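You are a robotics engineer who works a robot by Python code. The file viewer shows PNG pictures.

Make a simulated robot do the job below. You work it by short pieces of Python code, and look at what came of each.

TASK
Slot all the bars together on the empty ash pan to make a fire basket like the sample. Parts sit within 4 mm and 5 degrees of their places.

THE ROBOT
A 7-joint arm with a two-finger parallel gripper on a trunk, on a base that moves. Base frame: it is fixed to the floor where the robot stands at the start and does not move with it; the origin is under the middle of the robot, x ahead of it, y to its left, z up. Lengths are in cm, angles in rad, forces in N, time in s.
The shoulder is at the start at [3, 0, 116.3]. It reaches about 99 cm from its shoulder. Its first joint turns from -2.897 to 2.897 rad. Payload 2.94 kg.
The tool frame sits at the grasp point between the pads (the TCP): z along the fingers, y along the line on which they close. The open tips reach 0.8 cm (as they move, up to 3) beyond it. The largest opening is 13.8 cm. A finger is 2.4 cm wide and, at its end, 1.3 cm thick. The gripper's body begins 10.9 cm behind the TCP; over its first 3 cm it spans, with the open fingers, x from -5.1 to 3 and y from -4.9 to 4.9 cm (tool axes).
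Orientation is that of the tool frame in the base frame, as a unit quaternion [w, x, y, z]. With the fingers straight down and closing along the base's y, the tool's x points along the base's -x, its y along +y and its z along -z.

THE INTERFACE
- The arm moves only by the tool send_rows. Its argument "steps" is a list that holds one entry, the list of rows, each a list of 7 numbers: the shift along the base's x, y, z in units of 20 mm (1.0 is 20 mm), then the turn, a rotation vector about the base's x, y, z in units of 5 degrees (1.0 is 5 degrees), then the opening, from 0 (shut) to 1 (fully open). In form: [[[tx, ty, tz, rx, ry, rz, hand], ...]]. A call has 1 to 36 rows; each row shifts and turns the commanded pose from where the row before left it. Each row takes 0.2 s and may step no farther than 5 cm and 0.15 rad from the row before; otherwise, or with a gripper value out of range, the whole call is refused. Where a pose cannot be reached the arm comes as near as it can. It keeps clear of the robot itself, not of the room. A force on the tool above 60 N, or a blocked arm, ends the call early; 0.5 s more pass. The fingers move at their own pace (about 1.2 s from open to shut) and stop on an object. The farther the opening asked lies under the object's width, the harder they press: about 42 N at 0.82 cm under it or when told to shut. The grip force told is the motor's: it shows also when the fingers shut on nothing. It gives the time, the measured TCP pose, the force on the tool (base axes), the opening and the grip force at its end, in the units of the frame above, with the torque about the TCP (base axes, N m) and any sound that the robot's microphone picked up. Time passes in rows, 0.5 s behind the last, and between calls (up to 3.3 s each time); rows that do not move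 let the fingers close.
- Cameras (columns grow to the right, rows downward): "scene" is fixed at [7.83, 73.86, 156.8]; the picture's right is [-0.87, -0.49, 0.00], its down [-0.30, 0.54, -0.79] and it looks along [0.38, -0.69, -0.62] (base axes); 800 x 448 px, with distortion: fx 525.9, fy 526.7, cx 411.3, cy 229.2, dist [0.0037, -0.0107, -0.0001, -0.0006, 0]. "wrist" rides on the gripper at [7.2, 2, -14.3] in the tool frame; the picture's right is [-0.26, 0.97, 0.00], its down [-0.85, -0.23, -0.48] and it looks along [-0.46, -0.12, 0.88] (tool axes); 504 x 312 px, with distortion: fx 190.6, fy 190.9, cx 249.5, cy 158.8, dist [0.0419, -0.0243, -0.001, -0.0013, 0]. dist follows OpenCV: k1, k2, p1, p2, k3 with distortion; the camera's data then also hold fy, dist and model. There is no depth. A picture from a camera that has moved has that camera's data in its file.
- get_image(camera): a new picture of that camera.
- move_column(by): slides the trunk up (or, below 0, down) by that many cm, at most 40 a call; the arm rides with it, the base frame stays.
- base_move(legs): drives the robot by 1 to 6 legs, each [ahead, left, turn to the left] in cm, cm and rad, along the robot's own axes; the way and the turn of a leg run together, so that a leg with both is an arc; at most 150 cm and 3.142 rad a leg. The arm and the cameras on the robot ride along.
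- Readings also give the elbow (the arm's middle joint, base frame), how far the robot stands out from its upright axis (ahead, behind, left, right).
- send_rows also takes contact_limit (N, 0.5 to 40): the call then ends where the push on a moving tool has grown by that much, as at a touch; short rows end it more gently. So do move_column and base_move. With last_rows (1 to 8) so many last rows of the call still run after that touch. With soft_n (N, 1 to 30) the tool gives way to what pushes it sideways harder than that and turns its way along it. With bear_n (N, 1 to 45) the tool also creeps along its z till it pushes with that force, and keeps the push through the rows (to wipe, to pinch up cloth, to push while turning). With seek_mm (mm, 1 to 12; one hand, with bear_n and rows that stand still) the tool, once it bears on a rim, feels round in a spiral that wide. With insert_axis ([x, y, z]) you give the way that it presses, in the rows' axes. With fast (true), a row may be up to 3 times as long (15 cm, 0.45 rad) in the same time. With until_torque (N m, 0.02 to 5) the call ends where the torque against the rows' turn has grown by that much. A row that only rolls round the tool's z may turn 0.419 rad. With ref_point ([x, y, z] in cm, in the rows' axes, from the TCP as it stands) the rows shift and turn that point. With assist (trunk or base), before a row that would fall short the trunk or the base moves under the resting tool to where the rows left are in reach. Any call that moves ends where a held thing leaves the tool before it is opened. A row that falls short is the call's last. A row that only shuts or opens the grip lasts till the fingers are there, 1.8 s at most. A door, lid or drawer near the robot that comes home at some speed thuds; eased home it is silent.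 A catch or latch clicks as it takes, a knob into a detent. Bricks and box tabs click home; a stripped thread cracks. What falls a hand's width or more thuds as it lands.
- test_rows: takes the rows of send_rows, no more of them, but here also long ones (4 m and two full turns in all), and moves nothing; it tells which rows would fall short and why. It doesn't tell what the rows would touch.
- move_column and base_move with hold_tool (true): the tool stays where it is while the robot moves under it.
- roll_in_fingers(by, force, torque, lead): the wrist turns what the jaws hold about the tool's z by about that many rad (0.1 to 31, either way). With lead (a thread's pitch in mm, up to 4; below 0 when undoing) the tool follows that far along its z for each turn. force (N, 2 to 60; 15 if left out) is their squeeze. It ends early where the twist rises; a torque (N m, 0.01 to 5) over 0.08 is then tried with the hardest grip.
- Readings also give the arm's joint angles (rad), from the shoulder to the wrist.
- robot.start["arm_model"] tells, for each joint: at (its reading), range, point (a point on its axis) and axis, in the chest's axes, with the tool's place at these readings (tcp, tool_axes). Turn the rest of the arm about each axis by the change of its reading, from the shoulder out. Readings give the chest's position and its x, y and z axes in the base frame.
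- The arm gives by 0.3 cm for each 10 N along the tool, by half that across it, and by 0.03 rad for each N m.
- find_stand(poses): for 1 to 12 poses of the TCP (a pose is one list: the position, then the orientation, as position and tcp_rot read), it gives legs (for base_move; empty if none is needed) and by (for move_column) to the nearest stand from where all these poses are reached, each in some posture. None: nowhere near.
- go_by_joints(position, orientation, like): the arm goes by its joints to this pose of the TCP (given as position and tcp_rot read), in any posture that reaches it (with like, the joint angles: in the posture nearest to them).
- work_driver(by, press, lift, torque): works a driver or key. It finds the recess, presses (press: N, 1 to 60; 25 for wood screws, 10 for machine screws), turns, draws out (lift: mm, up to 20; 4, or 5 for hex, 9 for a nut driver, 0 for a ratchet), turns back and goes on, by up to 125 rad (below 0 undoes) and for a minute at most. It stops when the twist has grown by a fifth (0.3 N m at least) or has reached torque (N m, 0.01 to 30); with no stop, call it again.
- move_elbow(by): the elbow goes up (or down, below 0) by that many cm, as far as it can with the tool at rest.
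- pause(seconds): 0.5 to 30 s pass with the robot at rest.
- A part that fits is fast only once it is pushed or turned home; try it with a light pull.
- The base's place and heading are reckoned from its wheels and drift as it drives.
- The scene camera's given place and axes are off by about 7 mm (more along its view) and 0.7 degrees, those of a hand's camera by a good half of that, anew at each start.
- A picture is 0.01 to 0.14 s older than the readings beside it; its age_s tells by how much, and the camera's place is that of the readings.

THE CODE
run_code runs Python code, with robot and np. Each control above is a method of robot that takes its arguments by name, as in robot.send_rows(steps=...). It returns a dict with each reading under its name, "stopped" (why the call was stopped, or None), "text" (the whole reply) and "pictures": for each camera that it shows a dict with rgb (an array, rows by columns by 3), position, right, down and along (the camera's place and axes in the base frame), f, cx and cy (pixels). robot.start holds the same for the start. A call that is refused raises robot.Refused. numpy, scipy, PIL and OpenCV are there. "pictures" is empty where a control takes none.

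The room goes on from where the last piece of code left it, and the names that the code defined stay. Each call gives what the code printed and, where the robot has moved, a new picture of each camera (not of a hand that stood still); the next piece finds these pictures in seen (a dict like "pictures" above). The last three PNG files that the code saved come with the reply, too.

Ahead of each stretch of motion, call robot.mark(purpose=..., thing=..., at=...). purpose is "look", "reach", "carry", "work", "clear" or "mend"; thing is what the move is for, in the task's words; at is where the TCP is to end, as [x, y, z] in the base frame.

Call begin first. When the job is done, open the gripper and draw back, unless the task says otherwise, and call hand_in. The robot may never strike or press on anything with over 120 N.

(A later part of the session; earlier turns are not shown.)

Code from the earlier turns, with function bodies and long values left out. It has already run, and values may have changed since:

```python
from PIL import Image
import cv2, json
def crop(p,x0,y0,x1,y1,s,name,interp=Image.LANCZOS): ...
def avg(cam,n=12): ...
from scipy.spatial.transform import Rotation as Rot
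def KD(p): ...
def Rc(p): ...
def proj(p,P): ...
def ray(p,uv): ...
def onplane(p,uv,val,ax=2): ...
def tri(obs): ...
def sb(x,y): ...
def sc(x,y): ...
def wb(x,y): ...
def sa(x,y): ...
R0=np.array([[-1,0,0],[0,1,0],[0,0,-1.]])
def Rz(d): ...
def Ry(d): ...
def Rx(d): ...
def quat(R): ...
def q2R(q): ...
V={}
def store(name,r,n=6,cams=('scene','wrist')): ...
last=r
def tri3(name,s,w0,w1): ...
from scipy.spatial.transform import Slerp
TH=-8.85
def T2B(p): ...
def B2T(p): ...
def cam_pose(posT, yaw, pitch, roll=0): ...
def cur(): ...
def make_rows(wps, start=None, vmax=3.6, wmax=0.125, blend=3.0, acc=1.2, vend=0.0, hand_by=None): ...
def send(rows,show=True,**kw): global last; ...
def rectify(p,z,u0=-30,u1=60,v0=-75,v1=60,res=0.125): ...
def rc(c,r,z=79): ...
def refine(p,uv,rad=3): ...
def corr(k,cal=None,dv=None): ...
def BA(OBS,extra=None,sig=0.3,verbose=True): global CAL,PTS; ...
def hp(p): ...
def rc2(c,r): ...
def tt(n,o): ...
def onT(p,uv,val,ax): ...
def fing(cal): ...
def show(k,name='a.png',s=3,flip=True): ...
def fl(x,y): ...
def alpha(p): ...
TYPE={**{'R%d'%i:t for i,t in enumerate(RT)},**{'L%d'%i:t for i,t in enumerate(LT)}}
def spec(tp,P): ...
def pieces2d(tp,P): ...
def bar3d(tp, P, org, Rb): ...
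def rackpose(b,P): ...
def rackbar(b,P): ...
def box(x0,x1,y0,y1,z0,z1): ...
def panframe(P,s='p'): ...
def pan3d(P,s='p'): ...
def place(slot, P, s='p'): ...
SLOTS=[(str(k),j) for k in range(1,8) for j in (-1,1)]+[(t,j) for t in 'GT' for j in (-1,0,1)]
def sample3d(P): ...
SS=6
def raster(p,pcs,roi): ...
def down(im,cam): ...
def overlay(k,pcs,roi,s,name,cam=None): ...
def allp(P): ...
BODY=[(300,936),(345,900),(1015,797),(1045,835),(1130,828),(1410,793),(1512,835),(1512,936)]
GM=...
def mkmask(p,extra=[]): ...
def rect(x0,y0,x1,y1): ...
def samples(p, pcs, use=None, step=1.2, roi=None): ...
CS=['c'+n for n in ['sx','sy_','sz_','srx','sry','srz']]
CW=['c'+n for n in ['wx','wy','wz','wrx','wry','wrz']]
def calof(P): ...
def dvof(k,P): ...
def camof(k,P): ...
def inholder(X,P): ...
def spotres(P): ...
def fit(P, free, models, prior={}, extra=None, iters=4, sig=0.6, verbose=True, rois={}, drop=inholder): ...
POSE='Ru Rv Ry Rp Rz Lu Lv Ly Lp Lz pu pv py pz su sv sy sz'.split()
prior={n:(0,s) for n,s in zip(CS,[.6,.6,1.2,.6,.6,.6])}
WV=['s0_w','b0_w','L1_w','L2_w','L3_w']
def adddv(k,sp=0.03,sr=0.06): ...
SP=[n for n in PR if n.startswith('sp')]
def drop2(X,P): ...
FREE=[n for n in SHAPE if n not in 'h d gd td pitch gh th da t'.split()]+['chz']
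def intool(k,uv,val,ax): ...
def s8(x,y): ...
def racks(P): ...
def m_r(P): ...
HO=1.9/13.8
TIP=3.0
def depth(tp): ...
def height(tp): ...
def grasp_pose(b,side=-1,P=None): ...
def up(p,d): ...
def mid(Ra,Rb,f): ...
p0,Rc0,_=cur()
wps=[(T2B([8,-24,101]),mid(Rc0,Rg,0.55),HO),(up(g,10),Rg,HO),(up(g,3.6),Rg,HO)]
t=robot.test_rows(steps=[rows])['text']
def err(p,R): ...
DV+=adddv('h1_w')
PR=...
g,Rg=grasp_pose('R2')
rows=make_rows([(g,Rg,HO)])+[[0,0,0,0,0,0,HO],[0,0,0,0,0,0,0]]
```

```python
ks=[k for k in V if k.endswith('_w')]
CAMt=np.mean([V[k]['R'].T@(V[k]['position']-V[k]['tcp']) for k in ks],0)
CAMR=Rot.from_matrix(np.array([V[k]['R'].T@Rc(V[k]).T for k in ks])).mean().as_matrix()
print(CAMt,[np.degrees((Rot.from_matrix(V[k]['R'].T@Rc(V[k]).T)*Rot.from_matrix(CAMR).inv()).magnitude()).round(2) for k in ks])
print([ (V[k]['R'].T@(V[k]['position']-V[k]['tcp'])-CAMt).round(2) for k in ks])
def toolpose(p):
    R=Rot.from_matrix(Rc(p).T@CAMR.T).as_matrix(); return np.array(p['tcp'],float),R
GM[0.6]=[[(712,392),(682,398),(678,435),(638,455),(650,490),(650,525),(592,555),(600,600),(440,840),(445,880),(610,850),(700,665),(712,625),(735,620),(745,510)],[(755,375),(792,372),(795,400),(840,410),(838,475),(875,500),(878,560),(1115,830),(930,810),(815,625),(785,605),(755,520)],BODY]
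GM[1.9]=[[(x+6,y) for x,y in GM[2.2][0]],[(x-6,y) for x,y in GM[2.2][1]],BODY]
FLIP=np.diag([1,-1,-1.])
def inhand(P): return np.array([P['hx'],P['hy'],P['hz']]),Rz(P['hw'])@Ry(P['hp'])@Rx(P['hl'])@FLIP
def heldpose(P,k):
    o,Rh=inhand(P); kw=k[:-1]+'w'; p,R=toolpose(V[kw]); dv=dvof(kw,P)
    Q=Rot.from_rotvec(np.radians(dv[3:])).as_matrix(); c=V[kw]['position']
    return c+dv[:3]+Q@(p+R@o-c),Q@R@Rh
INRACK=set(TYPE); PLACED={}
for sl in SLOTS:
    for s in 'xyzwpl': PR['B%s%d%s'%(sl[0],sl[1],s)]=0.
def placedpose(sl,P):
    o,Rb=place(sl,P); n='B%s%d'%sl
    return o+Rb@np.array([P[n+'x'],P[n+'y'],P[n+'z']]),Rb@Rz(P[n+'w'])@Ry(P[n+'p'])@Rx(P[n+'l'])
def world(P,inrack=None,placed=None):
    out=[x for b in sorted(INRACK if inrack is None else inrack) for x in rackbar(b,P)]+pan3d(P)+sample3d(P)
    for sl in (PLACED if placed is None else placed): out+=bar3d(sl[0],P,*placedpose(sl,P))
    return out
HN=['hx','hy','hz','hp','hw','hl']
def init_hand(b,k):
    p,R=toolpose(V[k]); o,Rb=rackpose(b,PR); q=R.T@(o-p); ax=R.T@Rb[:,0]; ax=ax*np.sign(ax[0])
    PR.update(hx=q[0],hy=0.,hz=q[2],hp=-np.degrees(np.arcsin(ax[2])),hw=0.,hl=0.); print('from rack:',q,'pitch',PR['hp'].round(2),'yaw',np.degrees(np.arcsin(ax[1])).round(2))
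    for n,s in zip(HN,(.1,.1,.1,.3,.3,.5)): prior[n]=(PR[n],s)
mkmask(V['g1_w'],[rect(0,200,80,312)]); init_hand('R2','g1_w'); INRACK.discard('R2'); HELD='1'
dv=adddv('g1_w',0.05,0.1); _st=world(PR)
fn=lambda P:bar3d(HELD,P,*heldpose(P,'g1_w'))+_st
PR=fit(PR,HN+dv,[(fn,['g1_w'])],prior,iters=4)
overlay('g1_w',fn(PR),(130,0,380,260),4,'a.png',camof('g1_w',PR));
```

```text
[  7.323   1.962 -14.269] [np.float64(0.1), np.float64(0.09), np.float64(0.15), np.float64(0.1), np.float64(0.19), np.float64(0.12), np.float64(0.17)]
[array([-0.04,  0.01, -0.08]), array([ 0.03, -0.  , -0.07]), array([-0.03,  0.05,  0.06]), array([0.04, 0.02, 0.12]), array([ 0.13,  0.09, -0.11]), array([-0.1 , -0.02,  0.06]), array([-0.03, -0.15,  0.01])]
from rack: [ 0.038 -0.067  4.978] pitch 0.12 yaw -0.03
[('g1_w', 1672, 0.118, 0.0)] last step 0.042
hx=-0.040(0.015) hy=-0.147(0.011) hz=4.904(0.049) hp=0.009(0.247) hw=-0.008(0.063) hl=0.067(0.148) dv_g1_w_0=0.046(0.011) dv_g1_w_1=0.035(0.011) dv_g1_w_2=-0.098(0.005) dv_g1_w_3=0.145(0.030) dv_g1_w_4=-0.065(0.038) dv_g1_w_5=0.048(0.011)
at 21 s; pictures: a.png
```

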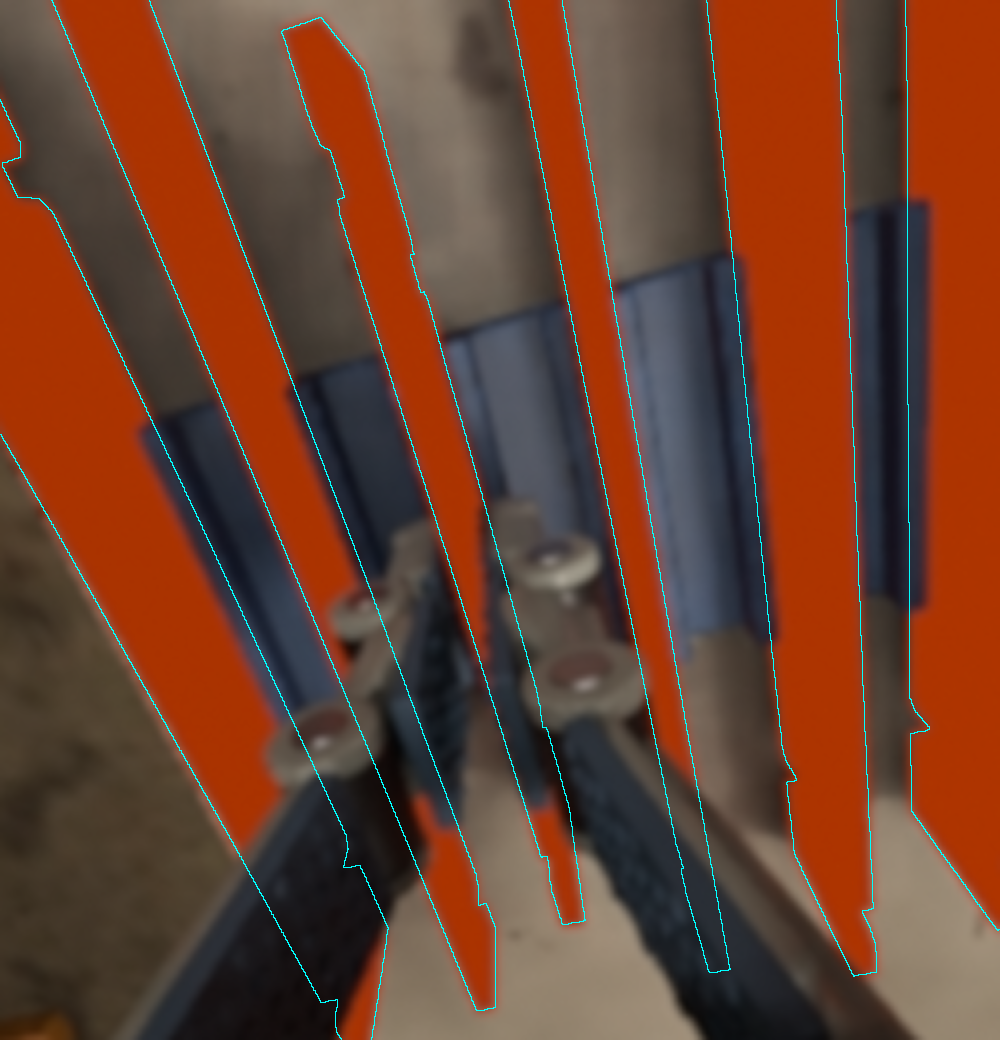

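```python
def toolpose(p):
    R=Rot.from_matrix(Rc(p).T@CAMR.T).as_matrix(); return p['position']-R@CAMt,R
PR['hx']=0.;PR['hy']=0.
PR=fit(PR,HN+dv,[(fn,['g1_w'])],prior,iters=4)
def truetool(k,P=None):
    P=P or PR; p,R=toolpose(V[k]); dv=dvof(k,P); Q=Rot.from_rotvec(np.radians(dv[3:])).as_matrix(); c=V[k]['position']
    return c+dv[:3]+Q@(p-c),Q@R
def target_tool(sl,Rnear,P=None,level=True):
    P=P or PR; o,Rb=placedpose(sl,P); oh,Rh=inhand(P)
    best=min((Rb@Rz(a)@Rh.T for a in (0,180)),key=lambda R:Rot.from_matrix(R@Rnear.T).magnitude())
    return o-best@oh,best
PR.update(hp=0.,hl=0.,hz=4.95)
SL=('1',1); pt,Rt=target_tool(SL,Rg); print(pt,B2T(pt))
p0,Rc0,_=cur()
rows=make_rows([(up(p0,10.5),Rg,0),(up(pt,6.5),Rt,0),(up(pt,3.0),Rt,0)],start=(p0,Rc0,0),blend=4)+[[0]*7]*2
t=robot.test_rows(steps=[rows])['text']; print(len(rows),t)
if 'every row' in t:
    robot.mark(purpose='carry',thing='first bottom bar',at=list(map(float,pt)))
    send(rows); store('p1',last); print(err(up(pt,3),Rt),last.get('mean force'),last['elbow'])
    for k in ('p1_w','p1_s'): mkmask(V[k])
    dv=adddv('p1_w',0.06,0.12); fn=lambda P:bar3d(HELD,P,*heldpose(P,'p1_w'))+_st
    overlay('p1_w',fn(PR),(0,0,504,312),3,'a.png',camof('p1_w',PR))
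    overlay('p1_s',fn(PR),(300,130,480,300),7,'b.png',camof('p1_s',PR))
```

```text
[('g1_w', 1671, 0.116, 0.0)] last step 0.017
hx=0.031(0.014) hy=0.004(0.011) hz=4.896(0.042) hp=0.007(0.243) hw=-0.013(0.062) hl=0.052(0.145) dv_g1_w_0=0.044(0.011) dv_g1_w_1=0.038(0.011) dv_g1_w_2=-0.099(0.005) dv_g1_w_3=0.138(0.030) dv_g1_w_4=-0.071(0.038) dv_g1_w_5=0.049(0.010)
[62.309 -5.86  89.752] [ 5.64  -1.713 89.752]
20 every row is in reach
{'stopped': None, 'time_s': 24.9, 'position': [62.37, -5.82, 92.66], 'tcp_rot': [0.004, 0.757, 0.653, 0.002], 'contact_force': [0.7, 0.4, -4.4], 'torque': [-0.01, 0.0, -0.02], 'opening': 0.59, 'finger_force': 41.2, 'joint angles': [1.203, 0.988, 1.271, 2.054, 2.002, -1.073, -0.773]} []
err pos(T) [ 0.054  0.049 -0.092] rot(T,deg) [-0.12 -0.5  -0.18] [-0.02, -0.01, -4.59] [35.27, -22.4, 135.22]
at 25 s; pictures: scene, wrist, a.png, b.png
```

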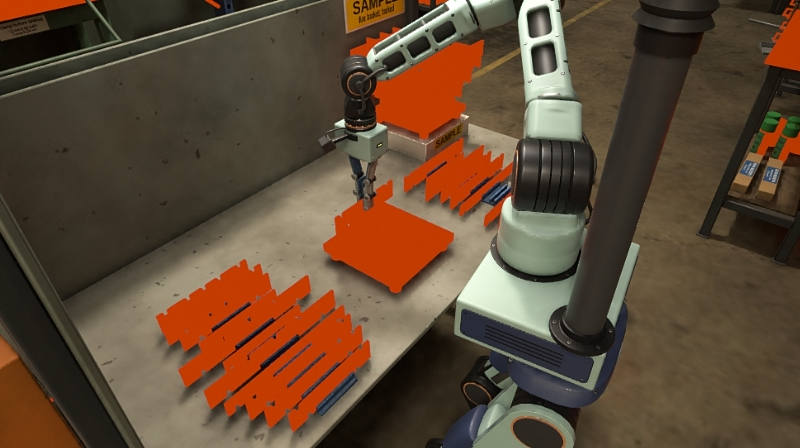

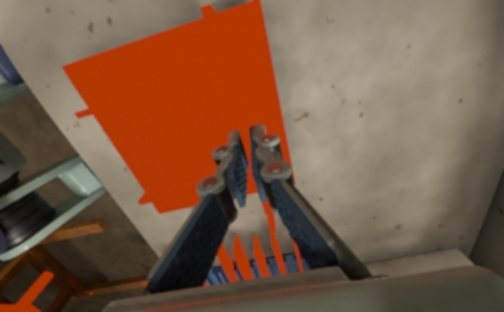

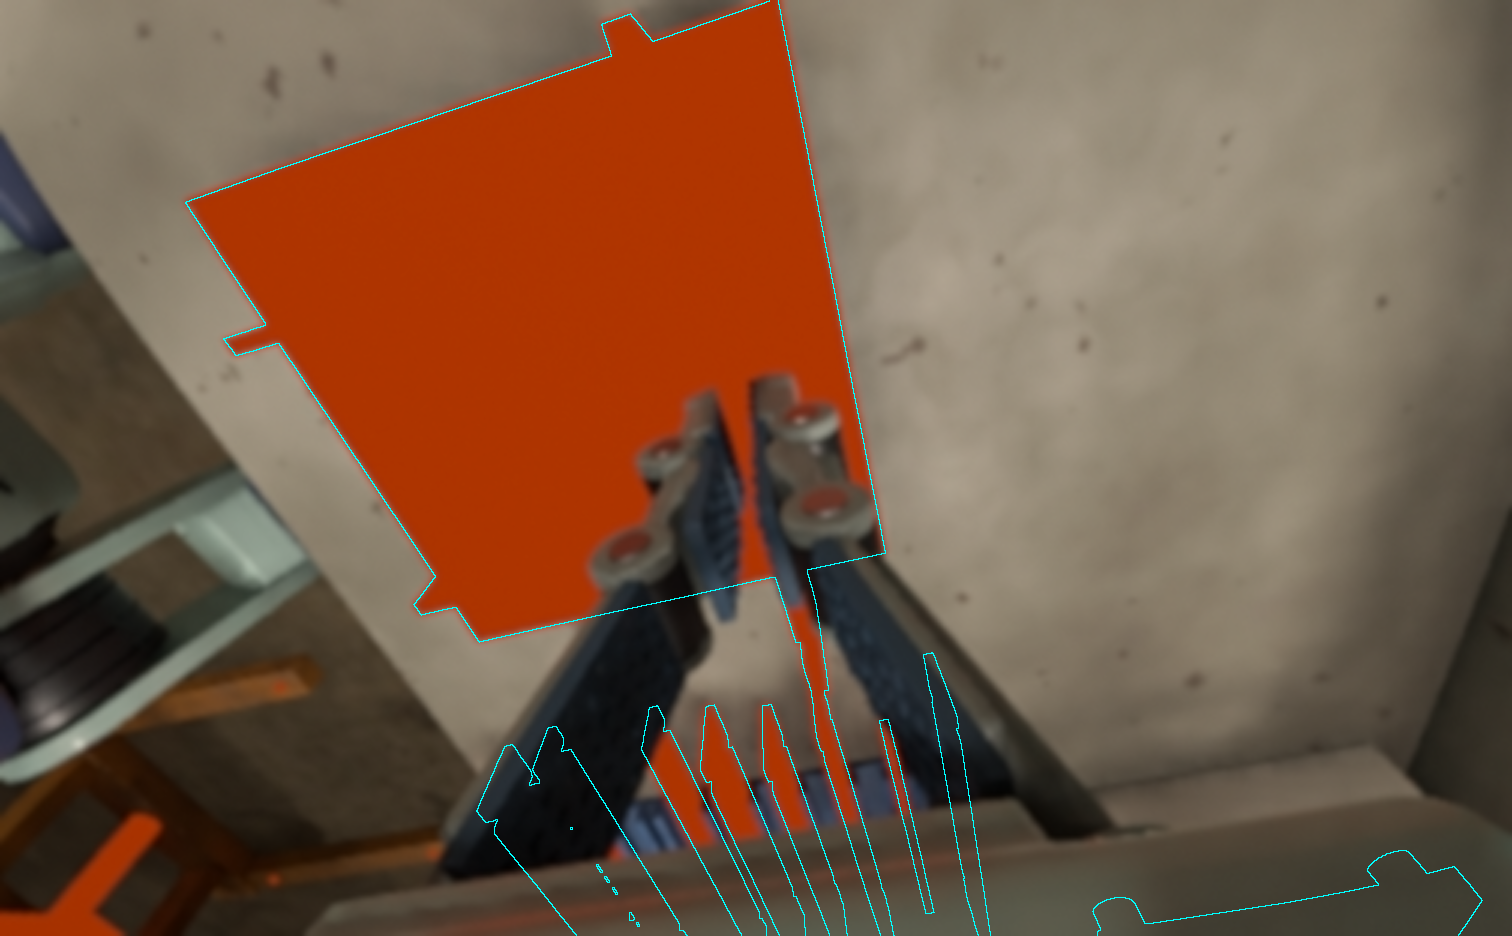

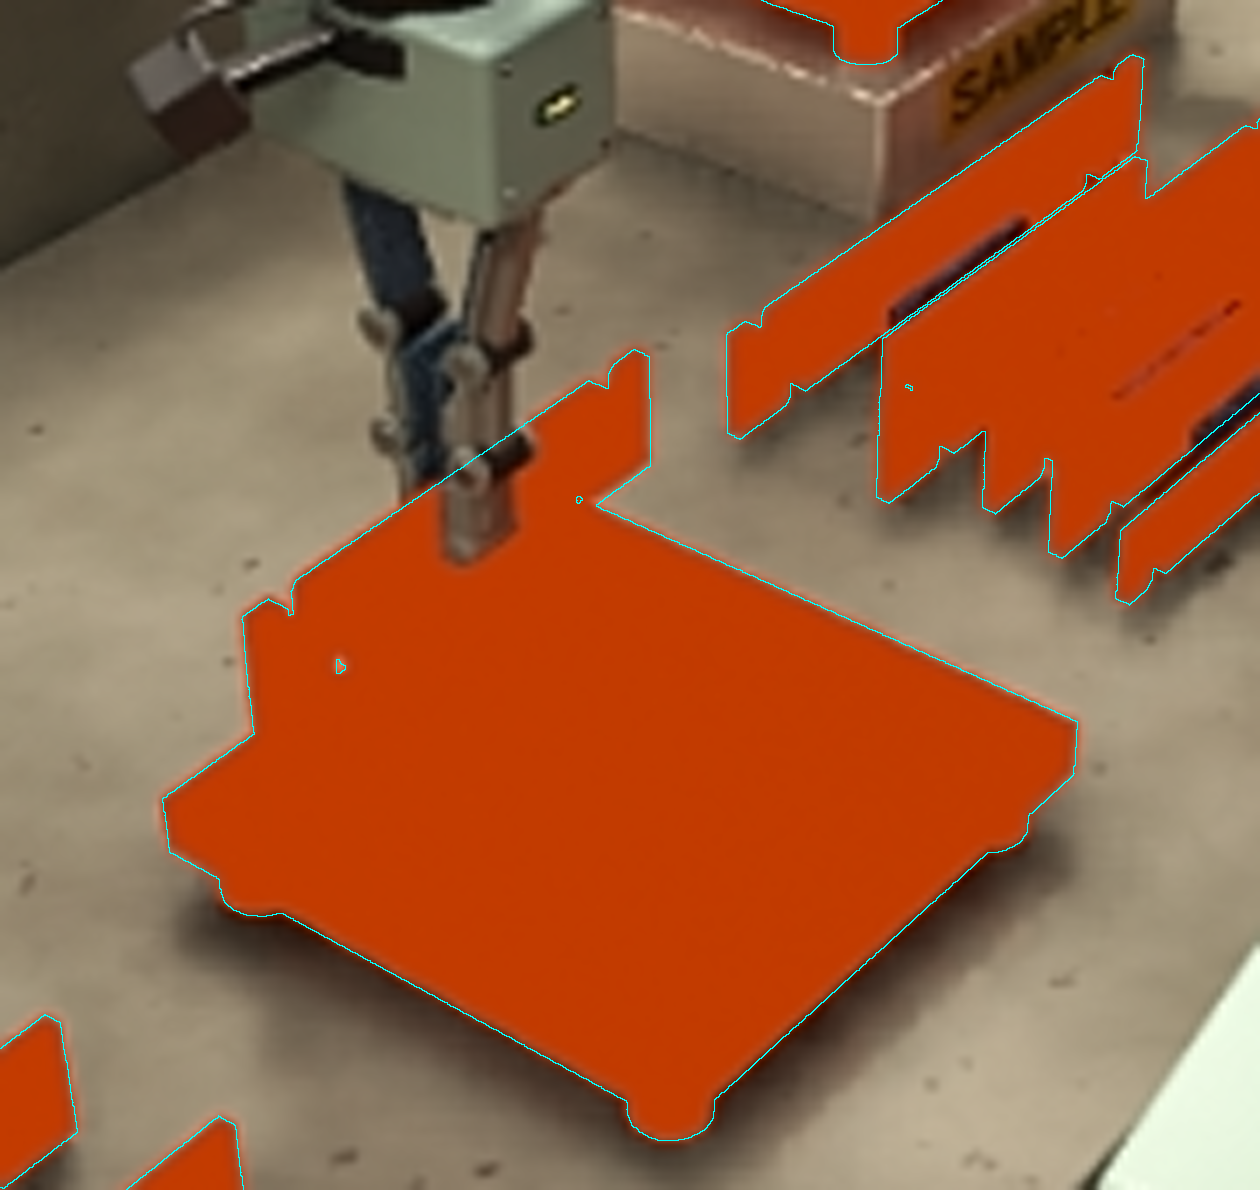

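```python
def ball(c,r):
    d=np.array([[x,y,z] for x in (-1,0,1) for y in (-1,0,1) for z in (-1,0,1) if (x,y,z)!=(0,0,0)],float); return np.asarray(c)+r*1.08*d/np.linalg.norm(d,axis=1,keepdims=True)
def robotmask(k,r):
    p=V[k]; t=np.array(r['position']); R=q2R(r['tcp_rot']); o=r['opening']/2; el=np.array(r['elbow']); sh=np.array(r['chest position'])+[3,0,0]; wr=t-27.2*R[:,2]
    pcs=[t+box(-1.7,1.7,-o-2.4,o+2.4,-6,3.2)@R.T,t+box(-1.8,1.8,-o-4.2,o+4.2,-11,-5)@R.T,t+box(-5.3,3.5,-5.3,5.3,-19,-10.5)@R.T,
         np.r_[ball(t+R@[8,2.2,-15],3.2),ball(t+R@[0,0,-17],3)],np.r_[ball(wr,5.5),ball(t-18*R[:,2],4.5)],np.r_[ball(wr,5.5),ball(el,6.5)],np.r_[ball(el,6.5),ball(sh,8)],np.r_[ball(sh,8.5),ball(sh-[0,0,14],9)],sh+box(-14,9,-14,14,-24,-14)]
    im=raster(camof(k,PR),pcs,(0,0,800,448)); m=cv2.dilate((im[::SS,::SS]>0).astype(np.uint8),np.ones((5,5),np.uint8))
    mkmask(p,[rect(340,0,408,33),rect(432,120,466,150),rect(415,0,470,12),rect(575,0,800,448)]); p['valid']&=m==0
robotmask('p1_s',last); mkmask(V['p1_w'],[rect(0,200,150,312)])
ALLB=set(TYPE); GV=[]   # extra views kept for the joint fit: (name, bars in rack, placed, held type)
def m_p1(P): return bar3d('1',P,*heldpose(P,'p1_w'))+world(P,ALLB-{'R2'},{})
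def m_g1(P): return bar3d('1',P,*heldpose(P,'g1_w'))+world(P,ALLB-{'R2'},{})
DV+=adddv('g1_w',.05,.1)+adddv('p1_w',.05,.1)
for k in WV[1:]: adddv(k,.05,.1)
prior['hy']=(0,.02); prior['hw']=(0,.1); prior['hl']=(0,.2); prior['hx']=(0,.15); prior['hz']=(5,.15)
PR=fit(PR,FREE+POSE+HN+CS+CW+['cbx','cby','cbr','bias_scene','bias_wrist','zt']+DV+SP,[(allp,['s0_s']+WV),(m_p1,['p1_w','p1_s']),(m_g1,['g1_w'])],prior,spotres,iters=4,drop=drop2); CAL=calof(PR)
def report(k,pt,Rt):
    p,R=truetool(k); print(k,'true err pos(T)',((p-pt)@Rz(TH)).round(3),'rot',(np.degrees(Rot.from_matrix(R@Rt.T).as_rotvec())@Rz(TH)).round(2))
report('h1_w',up(g,3.6),Rg); report('g1_w',g,Rg); report('p1_w',up(pt,3),Rt)
pt2,Rt2=target_tool(SL,Rg); report('p1_w',up(pt2,3),Rt2)
```

```text
[('s0_s', 3042, 0.067, 0.001), ('s0_w', 1237, 0.129, 0.001), ('b0_w', 2539, 0.113, 0.001), ('L1_w', 2417, 0.1, 0.002), ('L2_w', 751, 0.141, 0.035), ('L3_w', 1027, 0.166, 0.074), ('h1_w', 1637, 0.141, 0.0), ('p1_w', 819, 0.086, 0.0), ('p1_s', 2253, 0.068, 0.0), ('g1_w', 1673, 0.115, 0.0)] last step 0.052
a0=5.788(0.006) e=1.767(0.007) w=0.727(0.014) ch=0.244(0.018) gl=8.788(0.010) gs=3.609(0.042) tl=13.841(0.012) ts=6.201(0.044) gb=7.584(0.051) tb=12.077(0.025) ps=10.416(0.006) pf=1.853(0.019) ph=4.047(0.022) fo=8.417(0.012) fr=1.345(0.015) rl=9.480(0.019) rz=7.015(0.039) z1=4.834(0.021) chz=1.239(0.146) Ru=-16.687(0.017) Rv=-36.932(0.026) Ry=0.549(0.028) Rp=3.499(0.002) Rz=80.417(0.035) Lu=-17.340(0.036) Lv=33.070(0.036) Ly=0.534(0.033) Lp=3.489(0.003) Lz=80.428(0.042) pu=-1.061(0.021) pv=-1.780(0.026) py=0.683(0.035) pz=79.962(0.041) su=27.884(0.025) sv=-50.447(0.029) sy=0.548(0.063) sz=86.028(0.040) hx=0.028(0.026) hy=0.001(0.016) hz=4.872(0.044) hp=0.017(0.178) hw=-0.025(0.043) hl=0.074(0.112) csx=0.786(0.077) csy_=-0.529(0.061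) csz_=-0.581(0.063) csrx=0.431(0.023) csry=0.288(0.032) csrz=-0.044(0.027) cwx=0.194(0.020) cwy=0.335(0.024) cwz=1.360(0.030) cwrx=0.142(0.028) cwry=-0.385(0.033) cwrz=-0.205(0.039) cbx=0.191(0.037) cby=0.082(0.050) cbr=0.168(0.044) bias_scene=0.101(0.015) bias_wrist=0.145(0.009) zt=79.858(0.039) dv_b0_w_0=0.006(0.031) dv_b0_w_1=0.045(0.032) dv_b0_w_2=0.046(0.024) dv_b0_w_3=-0.016(0.035) dv_b0_w_4=0.103(0.041) dv_b0_w_5=-0.022(0.039) dv_L1_w_0=0.053(0.028) dv_L1_w_1=0.037(0.028) dv_L1_w_2=0.033(0.020) dv_L1_w_3=-0.043(0.035) dv_L1_w_4=0.072(0.037) dv_L1_w_5=0.052(0.038) dv_L2_w_0=-0.059(0.034) dv_L2_w_1=-0.010(0.035) dv_L2_w_2=-0.055(0.037) dv_L2_w_3=-0.034(0.047) dv_L2_w_4=0.074(0.062) dv_L2_w_5=0.124(0.058) dv_L3_w_0=-0.107(0.035) dv_L3_w_1=-0.062(0.034) dv_L3_w_2=-0.055(0.036) dv_L3_w_3=-0.095(0.057) dv_L3_w_4=-0.142(0.046) dv_L3_w_5=-0.107(0.053) dv_h1_w_0=0.047(0.024) dv_h1_w_1=-0.005(0.028) dv_h1_w_2=0.016(0.021) dv_h1_w_3=0.107(0.042) dv_h1_w_4=0.020(0.044) dv_h1_w_5=-0.057(0.040) dv_g1_w_0=0.053(0.023) dv_g1_w_1=0.026(0.026) dv_g1_w_2=-0.064(0.021) dv_g1_w_3=0.171(0.039) dv_g1_w_4=-0.067(0.045) dv_g1_w_5=0.030(0.040) dv_p1_w_0=0.004(0.026) dv_p1_w_1=-0.032(0.029) dv_p1_w_2=-0.029(0.027) dv_p1_w_3=-0.003(0.052) dv_p1_w_4=0.091(0.067) dv_p1_w_5=0.140(0.044)
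h1_w true err pos(T) [-0.01   0.013  0.075] rot [ 0.08  0.36 -0.  ]
g1_w true err pos(T) [ 0.015 -0.028 -0.1  ] rot [ 0.06  0.39 -0.  ]
p1_w true err pos(T) [-0.055  0.041 -0.102] rot [-0.12 -0.26  0.09]
p1_w true err pos(T) [-0.035  0.054 -0.019] rot [-0.11 -0.18  0.03]
at 25 s; pictures: none, as the robot has not moved
```

```python
def descend(k,SL,over=0.15,limit=10,gain=1.0,rgain=0.7):
    p,R=truetool(k); pt,Rt=target_tool(SL,R); d=pt-p; d[2]-=over; d[:2]*=gain
    rv=np.degrees(Rot.from_matrix(Rt@R.T).as_rotvec())*rgain
    st=np.array([.4,.5,.5,.5,.5,.35,.25,.15]); 
    while st.sum()<-d[2]-0.1: st=np.r_[st[:2],.5,st[2:]]
    st=st/st.sum(); lat=np.zeros(len(st)); lat[:2]=[.7,.3]
    rows=[[d[0]*l/2,d[1]*l/2,d[2]*s/2]+list(rv*l/5)+[0] for s,l in zip(st,lat)]+[[0]*7]*2
    send([[float(x) for x in r_] for r_ in rows],contact_limit=limit); print(err(pt,Rt),'mean force',last.get('mean force'))
    return pt,Rt
pt,Rt=descend('p1_w',SL); print(last['text'])
store('d1',last); mkmask(V['d1_w'],[rect(0,200,150,312)]); robotmask('d1_s',last)
dv=adddv('d1_w',0.06,0.12); fn=lambda P:bar3d(HELD,P,*heldpose(P,'d1_w'))+world(P)
P2=fit(PR,dv+['hx','hz','hp','pu','pv','py'],[(fn,['d1_w','d1_s'])],prior,iters=3)
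o,Rb=heldpose(P2,'d1_w'); o2,R2=place(SL,P2); print('bar vs place',(o-o2)@Rz(TH))
overlay('d1_s',fn(P2),(300,130,480,300),7,'b.png',camof('d1_s',PR));
```

```text
{'stopped': None, 'time_s': 27.1, 'position': [62.36, -5.81, 89.79], 'tcp_rot': [0.003, 0.756, 0.654, 0.003], 'contact_force': [1.5, 0.9, 2.4], 'torque': [-0.33, 0.05, -0.18], 'opening': 0.59, 'finger_force': 41.7, 'joint angles': [1.171, 1.025, 1.203, 2.061, 1.937, -1.023, -0.74]} []
err pos(T) [0.063 0.071 0.122] rot(T,deg) [ 0.06 -0.41 -0.08] mean force [1.17, -0.28, 2.58]
time_s: 27.1
position: [62.36, -5.81, 89.79]
tcp_rot: [0.003, 0.756, 0.654, 0.003]
contact_force: [1.5, 0.9, 2.4]
mean force: [1.17, -0.28, 2.58]
torque: [-0.33, 0.05, -0.18]
opening: 0.59
finger_force: 41.7
joint angles: [1.171, 1.025, 1.203, 2.061, 1.937, -1.023, -0.74]
elbow: [36.26, -22.58, 133.7]
joints allow a turn about the tool's z of: [4.363, -2.269]
trunk travel left (down, up): [-38.3, 7.0]
robot x, y, heading: [17.65, 4.96, 0.001]
stands out: [49.2, 28.3, 28.3, 35.4]
chest position: [18.27, 5.05, 116.32]
chest axes: [[1.0, 0.0003, 0.0], [-0.0003, 1.0, -0.0001], [0.0, 0.0001, 1.0]]
[('d1_w', 798, 0.073, 0.0), ('d1_s', 2173, 0.063, 0.0)] last step 0.029
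dv_d1_w_0=-0.067(0.024) dv_d1_w_1=0.062(0.025) dv_d1_w_2=-0.065(0.021) dv_d1_w_3=-0.027(0.043) dv_d1_w_4=0.051(0.069) dv_d1_w_5=0.131(0.037) hx=0.054(0.022) hz=4.894(0.042) hp=0.054(0.233) pu=-1.029(0.014) pv=-1.799(0.016) py=0.698(0.046)
bar vs place [-0.064  0.033  0.004]
at 27 s; pictures: scene, wrist, b.png
```

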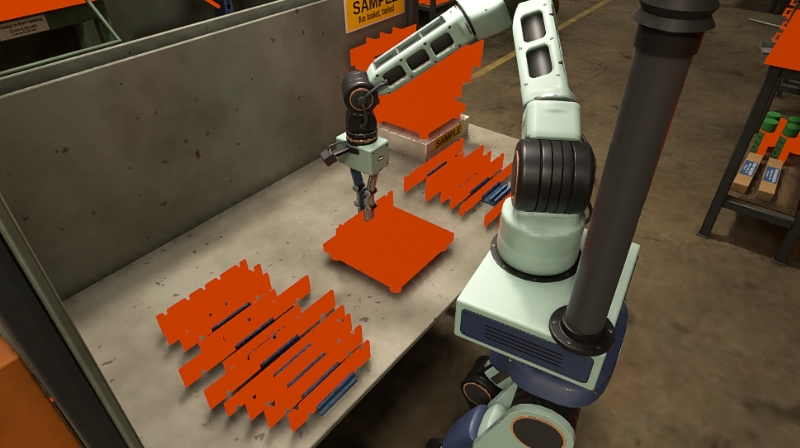

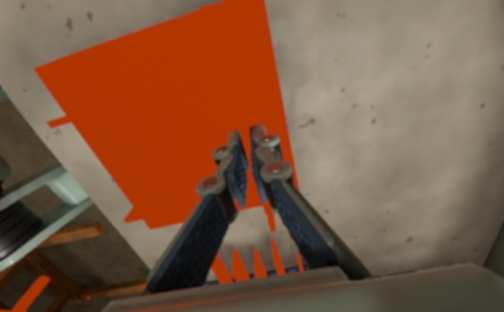

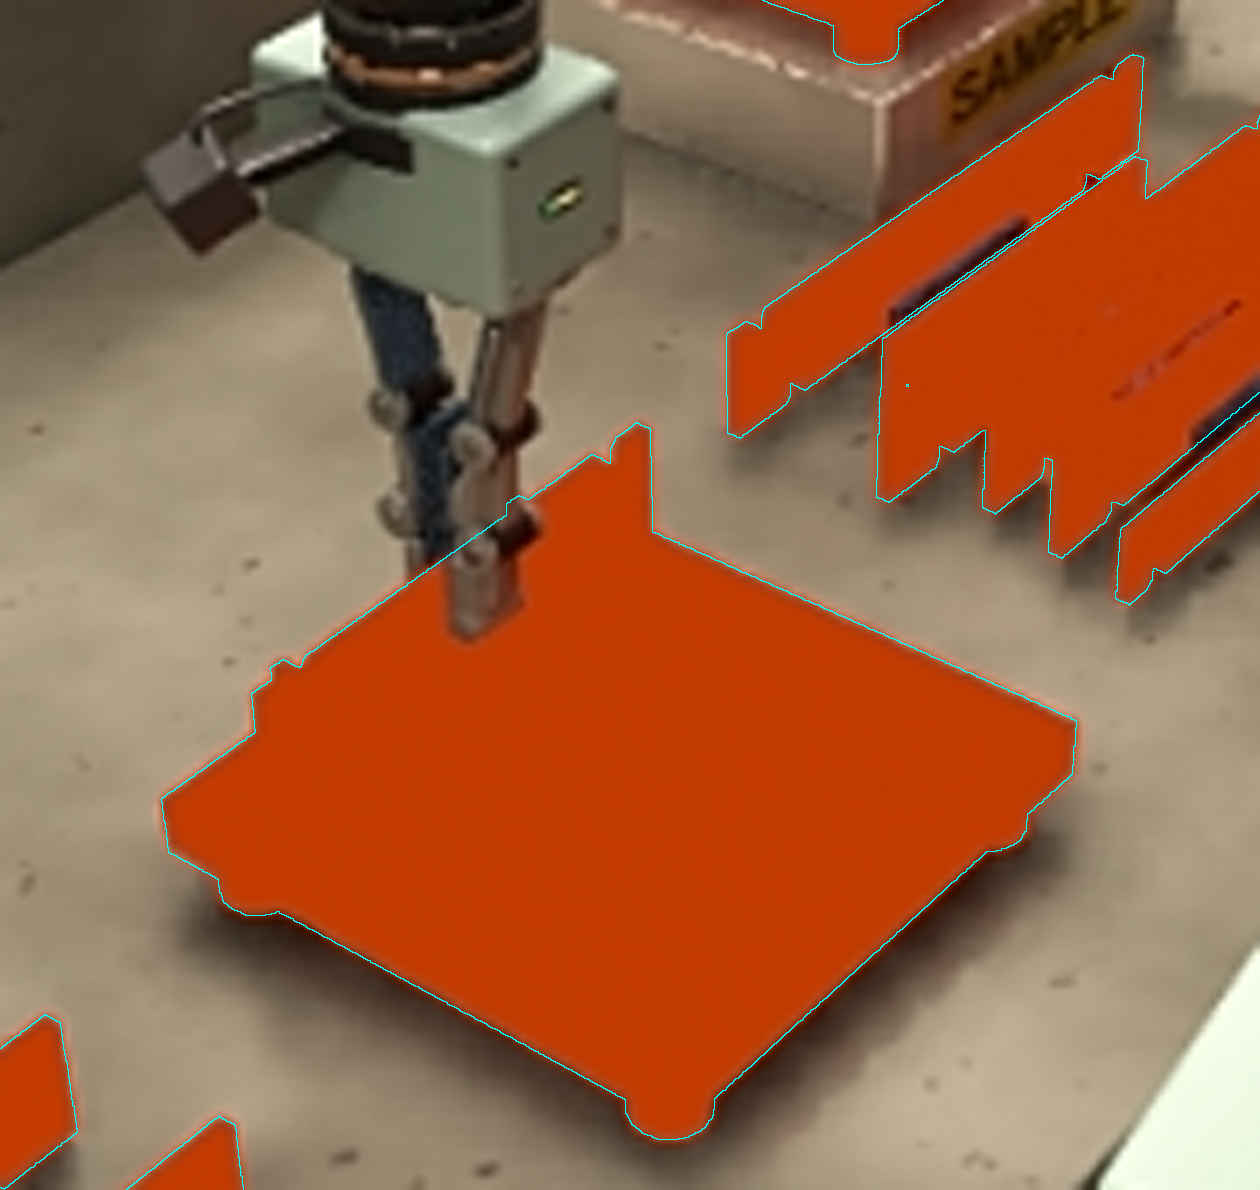

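```python
def surf(x0,x1,y0,y1,z0,z1,st=0.6):
    g=[np.linspace(a,b,max(int(np.ceil((b-a)/st)),1)+1) for a,b in ((x0,x1),(y0,y1),(z0,z1))]
    I=np.stack(np.meshgrid(*[np.arange(len(a)) for a in g],indexing='ij'),-1).reshape(-1,3); n=np.array([len(a)-1 for a in g])
    I=I[((I==0)|(I==n)).any(1)]; return np.stack([g[k][I[:,k]] for k in range(3)],1)
def hand_pts(o):
    h=o/2; f=np.r_[surf(-1.2,1.2,h,h+1.4,-0.7,3),surf(-1.5,1.5,h,h+2.2,-6.2,-0.7),surf(-1.5,1.5,1.0,4.2,-11,-6.2,.9)]
    return dict(finger=np.r_[f,f*[1,-1,1]],body=np.r_[surf(-5.1,3.2,-5,5,-18.5,-10.9,.9),surf(-4.5,4.5,-4.5,4.5,-32,-18.5,1.2)],cam=surf(3,10.5,0,4.5,-18,-12.5,.9))
def obstacles(skip=()):
    ob=[]
    def barbox(n,tp,o,Rb): hl,h=spec(tp,PR)[:2]; ob.append((n,o+Rb[:,2]*h/2,Rb,np.array([hl,.3,h/2])))
    for b in INRACK:
        if b not in skip: barbox(b,TYPE[b],*rackpose(b,PR))
    for sl in PLACED:
        if sl not in skip: barbox('%s/%d'%sl,sl[0],*placedpose(sl,PR))
    for sl in SLOTS: barbox('sample',sl[0],*place(sl,PR,'s'))
    for s,n in (('p','pan'),('s','sample')):
        o,Q=panframe(PR,s); ob.append((n,o+[0,0,2.05],Q,np.array([10.45,10.45,2.05])))
        for a in (-1,1): ob.append((n,o+Q@[0,a*PR['a0'],5],Q,np.array([9.5,.3,2.05])))
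    o,Q=panframe(PR,'s'); ob.append(('block',o-[0,0,3],Q,np.array([11.8,11.8,3])))
    ob.append(('wall',T2B([46,0,100]),Q,np.array([4,80,40.])))
    ob.append(('chest',np.array([18.3,5,90]),np.eye(3),np.array([11.5,14,12.])))
    ob.append(('shoulder',np.array([21.3,5,112]),np.eye(3),np.array([9,9,13.])))
    for s,n in (('R',9),('L',11)): ob.append(('rack',T2B([PR[s+'u']+(n-1)*1.75,PR[s+'v'],80.8]),Q,np.array([n*1.75,4.6,.9])))
    return ob
def check(rows,start=None,held=None,skip=(),first=0,lastn=0,sub=3):
    p,R,_=start or cur(); ob=obstacles(skip); res={}; path=[]
    for r_ in rows:
        for k in range(sub):
            p=p+np.array(r_[:3])*2/sub; R=Rot.from_rotvec(np.radians(np.array(r_[3:6])*5/sub)).as_matrix()@R; path.append((p,R,max(r_[6]*13.8,.6)))
    parts=hand_pts(max(q[2] for q in path))
    if held:
        hl,h=spec(held,PR)[:2]; oh,Rh=inhand(PR); parts['bar']=oh+surf(-hl,hl,-.3,.3,0,h,.7)@Rh.T
    pa,pb=path[0][0],path[-1][0]
    for p,R,o in path:
        vert=np.linalg.norm((p-pa)[:2])<0.15 or np.linalg.norm((p-pb)[:2])<0.15
        for n,X in parts.items():
            W=p+X@R.T; c=W.mean(0); rad=np.linalg.norm(W-c,axis=1).max()
            for on,oc,oR,oh_ in ob:
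                if n=='bar' and vert and not(on in('sample','block') or on[0] in 'RL'): continue
                if np.linalg.norm(np.maximum(np.abs((c-oc)@oR)-oh_,0))>rad+3: continue
                d=np.linalg.norm(np.maximum(np.abs((W-oc)@oR)-oh_,0),axis=1).min(); key=(n,on,'v' if vert else 'MOVING'); res[key]=min(res.get(key,9),d)
    res={k:round(float(v),2) for k,v in sorted(res.items(),key=lambda kv:kv[1]) if v<2.5}
    return res
def safe(res,vmin=0.15,mmin=0.6): return all(v>=(vmin if k[2]=='v' else mmin) for k,v in res.items())
def basket_top(): return max([PR['pz']+PR['rz']]+[placedpose(sl,PR)[0][2]+height(sl[0]) for sl in PLACED])
def tested(rows):
    t=robot.test_rows(steps=[rows[:36]])['text']
    if 'every row' not in t: print(t)
    return 'every row' in t
def release(sl,name,lift=None):
    global HELD
    p,R,_=cur(); PLACED[sl]=True; HELD=None
    lift=lift or basket_top()+TIP+1.8-p[2]
    rows=[[0,0,0,0,0,0,HO]]+make_rows([(up(p,lift),R,HO)],start=(p,R,HO),acc=1.4)
    robot.mark(purpose='clear',thing=name,at=list(map(float,up(p,lift)))); send(rows)
def reach_rows(g,Rg,via=None):
    p,R,_=cur(); pT,gT=B2T(p),B2T(g); s=np.sign(gT[1]-pT[1]); zc=max(p[2]+0.7,g[2]+8)
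    ext=max([10.5]+[spec(sl[0],PR)[0] if sl[0] in '1357G' else abs(sl[1])*(PR['a0']+.9*int(sl[0])) for sl in PLACED if sl[0]!='T'])
    vA=PR['pv']+s*(ext+4); f=(vA-pT[1])/(gT[1]-pT[1]); A=T2B([pT[0]+(gT[0]-pT[0])*min(1,f*1.1),vA,zc])
    wps=[(A,mid(R,Rg,min(1,f*1.15)),HO),(up(g,9),Rg,HO),(g,Rg,HO)] if via is None else via
    return make_rows(wps,start=(p,R,HO),blend=4)
def reach(b,name,g=None,Rg=None,via=None,side=-1):
    global HELD,GK
    if g is None: g,Rg=grasp_pose(b,side)
    rows=reach_rows(g,Rg,via); res=check(rows); print(len(rows),res)
    if not(safe(res) and tested(rows)): print('NOT RUN'); return False
    robot.mark(purpose='reach',thing=name,at=list(map(float,g)))
    send(rows+[[0,0,0,0,0,0,HO],[0,0,0,0,0,0,0]]); print(err(g,Rg),last.get('mean force'),'elbow',last['elbow'])
    if last['stopped'] or not 0.45<last['opening']<0.7: print('GRASP PROBLEM'); return False
    GK='g'+b; store(GK,last,4); k=GK+'_w'; mkmask(V[k]); robotmask(GK+'_s',last); INRACK.discard(b); HELD=TYPE[b]
    dv=adddv(k,0.06,0.12); st=world(PR); rb=rackbar(b,PR)
    P2=fit(PR,dv,[(lambda P:(rb+st,[False]*len(rb)+[True]*len(st)),[k])],prior,iters=3,verbose=False); PR.update(P2)
    p,R=truetool(k); o,Rb=rackpose(b,PR); q=R.T@(o-p); ax=R.T@Rb[:,0]; ax=ax*np.sign(ax[0])
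    PR.update(hx=q[0],hy=0.,hz=q[2],hp=-np.degrees(np.arcsin(ax[2])),hw=0.,hl=0.); print('from rack:',q,'pitch',PR['hp'].round(2),'yaw',np.degrees(np.arcsin(ax[1])).round(2),'dv',dvof(k,PR))
    for n,s in zip(HN,(.05,.02,.05,.15,.1,.2)): prior[n]=(PR[n],s)
    PR.update(fit(PR,HN,[(lambda P:bar3d(HELD,P,*heldpose(P,k))+st,[k])],prior,iters=3))
    return True
release(('1',1),'first bottom bar')
ok=reach('L0','second bottom bar')
```

```text
{'stopped': None, 'time_s': 29.6, 'position': [62.24, -5.95, 93.79], 'tcp_rot': [0.003, 0.757, 0.653, 0.003], 'contact_force': [0.4, 0.4, -0.3], 'torque': [-0.01, 0.02, 0.0], 'opening': 1.88, 'finger_force': 0.1, 'joint angles': [1.215, 0.965, 1.285, 2.054, 2.03, -1.079, -0.791]} []
17 {('finger', 'L0', 'v'): 0.65, ('finger', 'rack', 'v'): 0.73, ('finger', 'L1', 'v'): 0.84, ('finger', '1/1', 'MOVING'): 1.64, ('finger', '1/1', 'v'): 1.67}
{'stopped': None, 'time_s': 34.2, 'position': [44.98, 32.22, 85.35], 'tcp_rot': [0.001, 0.757, 0.654, -0.001], 'contact_force': [1.2, 0.6, -0.4], 'torque': [-0.01, -0.09, 0.03], 'opening': 0.64, 'finger_force': 41.1, 'joint angles': [0.028, 0.927, 1.026, 2.262, 1.857, -0.792, 0.504]} []
err pos(T) [-0.001  0.178 -0.078] rot(T,deg) [-0.16 -0.01 -0.03] [-0.01, 0.09, -0.16] elbow [51.2, 7.14, 136.42]
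from rack: [-0.086  0.05   4.904] pitch 0.01 yaw -0.05 dv [-0.069  0.046 -0.239  0.027 -0.136  0.021]
[('gL0_w', 1217, 0.168, 0.005)] last step 0.006
hx=-0.173(0.011) hy=0.015(0.009) hz=4.951(0.032) hp=0.091(0.136) hw=-0.093(0.050) hl=-0.192(0.112)
at 34 s; pictures: scene, wrist
```

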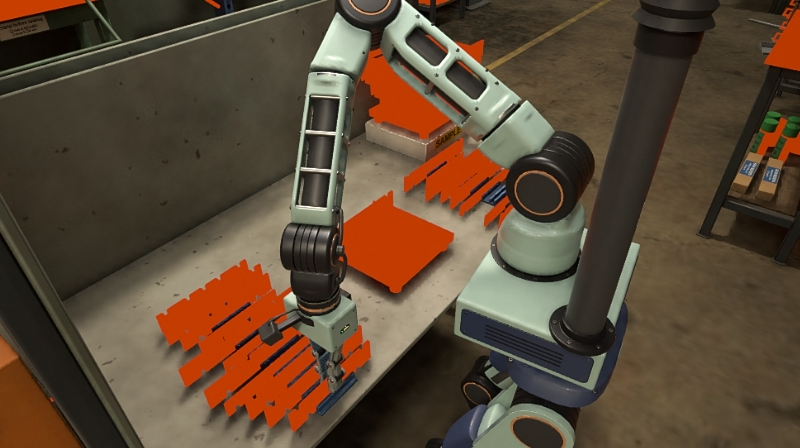

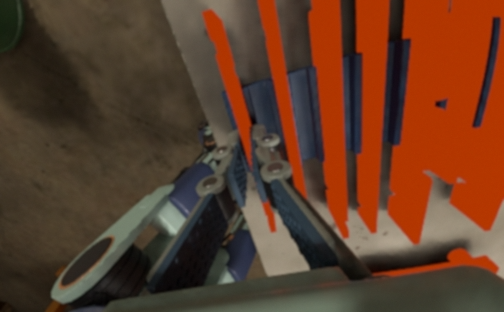

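```python
def carry_rows(sl,Rnear=None,via=None):
    p,R,_=cur(); pt,Rt=target_tool(sl,R if Rnear is None else Rnear); o,_=placedpose(sl,PR); off=pt[2]-o[2]
    zt=max(basket_top()+2.0+off,pt[2]+6.0,p[2]+9.5)
    if via is not None: wps=via(p,R,pt,Rt,zt)
    elif zt>p[2]+12:
        W=p+(pt-p)*0.1; W[2]=zt; wps=[(up(p,9),R,0),(W,mid(R,Rt,0.12),0)]
    else: wps=[(np.r_[p[:2],zt],R,0)]
    wps+=[(np.r_[pt[:2],zt],Rt,0),(up(pt,3.0),Rt,0)]
    return make_rows(wps,start=(p,R,0),blend=3.5),pt,Rt
def carry(sl,name,Rnear=None,via=None):
    global PK
    rows,pt,Rt=carry_rows(sl,Rnear,via); res=check(rows,held=HELD); print(len(rows),res)
    if not(safe(res) and tested(rows)): print('NOT RUN'); return False
    robot.mark(purpose='carry',thing=name,at=list(map(float,pt)))
    send(rows+[[0]*7]*2); print(err(up(pt,3),Rt),last.get('mean force'),'elbow',last['elbow'])
    if last['stopped'] or not 0.45<last['opening']<0.7: print('CARRY PROBLEM'); return False
    PK='p%s%d'%sl; measure(PK,sl,3.0); return True
def basket(P):
    out=pan3d(P)
    for sl in PLACED: out+=bar3d(sl[0],P,*placedpose(sl,P))
    return out
def measure(K,sl,dz,pics=True):
    store(K,last,5); k=K+'_w'; mkmask(V[k]); robotmask(K+'_s',last); dv=adddv(k,0.08,0.12)
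    rest=[x for b in sorted(INRACK) for x in rackbar(b,PR)]+sample3d(PR)
    def fn(P):
        a=bar3d(HELD,P,*heldpose(P,k))+basket(P); return a+rest,[True]*len(a)+[False]*len(rest)
    pr=dict(prior); pr.update({n:(PR[n],s) for n,s in zip(HN,(.04,.015,.05,.2,.08,.15))}); pr.update(pu=(PR['pu'],.03),pv=(PR['pv'],.03),py=(PR['py'],.05))
    PR.update(fit(PR,dv+HN+['pu','pv','py'],[(fn,[k,K+'_s'])],pr,iters=4,drop=None))
    o,Rb=heldpose(PR,k); o2,R2=placedpose(sl,PR); ax=Rb[:,0]*np.sign(Rb[:,0]@R2[:,0])
    print('bar vs place (T)',((o-o2-[0,0,dz])@Rz(TH)).round(3),'yaw %.2f pitch %.2f'%(np.degrees(ax@R2[:,1]),np.degrees(ax[2])))
    if pics:
        pcs=fn(PR)[0]; a=overlay(k,pcs,(0,0,504,312),2,None,camof(k,PR)); b=overlay(K+'_s',pcs,(280,100,488,308),3,None,camof(K+'_s',PR))
        Image.fromarray(np.hstack([a,b])).save('a.png')
ok=carry(('1',-1),'second bottom bar')
```

```text
17 {('finger', 'rack', 'v'): 1.04, ('finger', 'L1', 'v'): 1.49}
{'stopped': None, 'time_s': 38.3, 'position': [49.01, -3.88, 92.77], 'tcp_rot': [-0.004, 0.756, 0.654, -0.003], 'contact_force': [-0.8, -0.2, -4.7], 'torque': [0.01, 0.02, -0.01], 'opening': 0.64, 'finger_force': 41.1, 'joint angles': [1.518, 0.951, 1.457, 2.473, 1.922, -1.04, -0.607]} []
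err pos(T) [-0.057 -0.124  0.024] rot(T,deg) [ 0.13  0.38 -0.02] [0.0, 0.01, -3.6] elbow [26.28, -23.96, 136.74]
[('p1-1_w', 487, 0.082, 0.0), ('p1-1_s', 287, 0.072, 0.0)] last step 0.007
dv_p1-1_w_0=-0.037(0.030) dv_p1-1_w_1=0.131(0.027) dv_p1-1_w_2=0.083(0.010) dv_p1-1_w_3=0.040(0.056) dv_p1-1_w_4=0.086(0.079) dv_p1-1_w_5=0.131(0.046) hx=-0.178(0.019) hy=0.018(0.012) hz=4.958(0.034) hp=0.106(0.182) hw=-0.103(0.061) hl=-0.168(0.139) pu=-1.065(0.013) pv=-1.803(0.015) py=0.641(0.041)
bar vs place (T) [-0.166 -0.236 -0.061] yaw 0.15 pitch 0.07
at 38 s; pictures: scene, wrist, a.png
```

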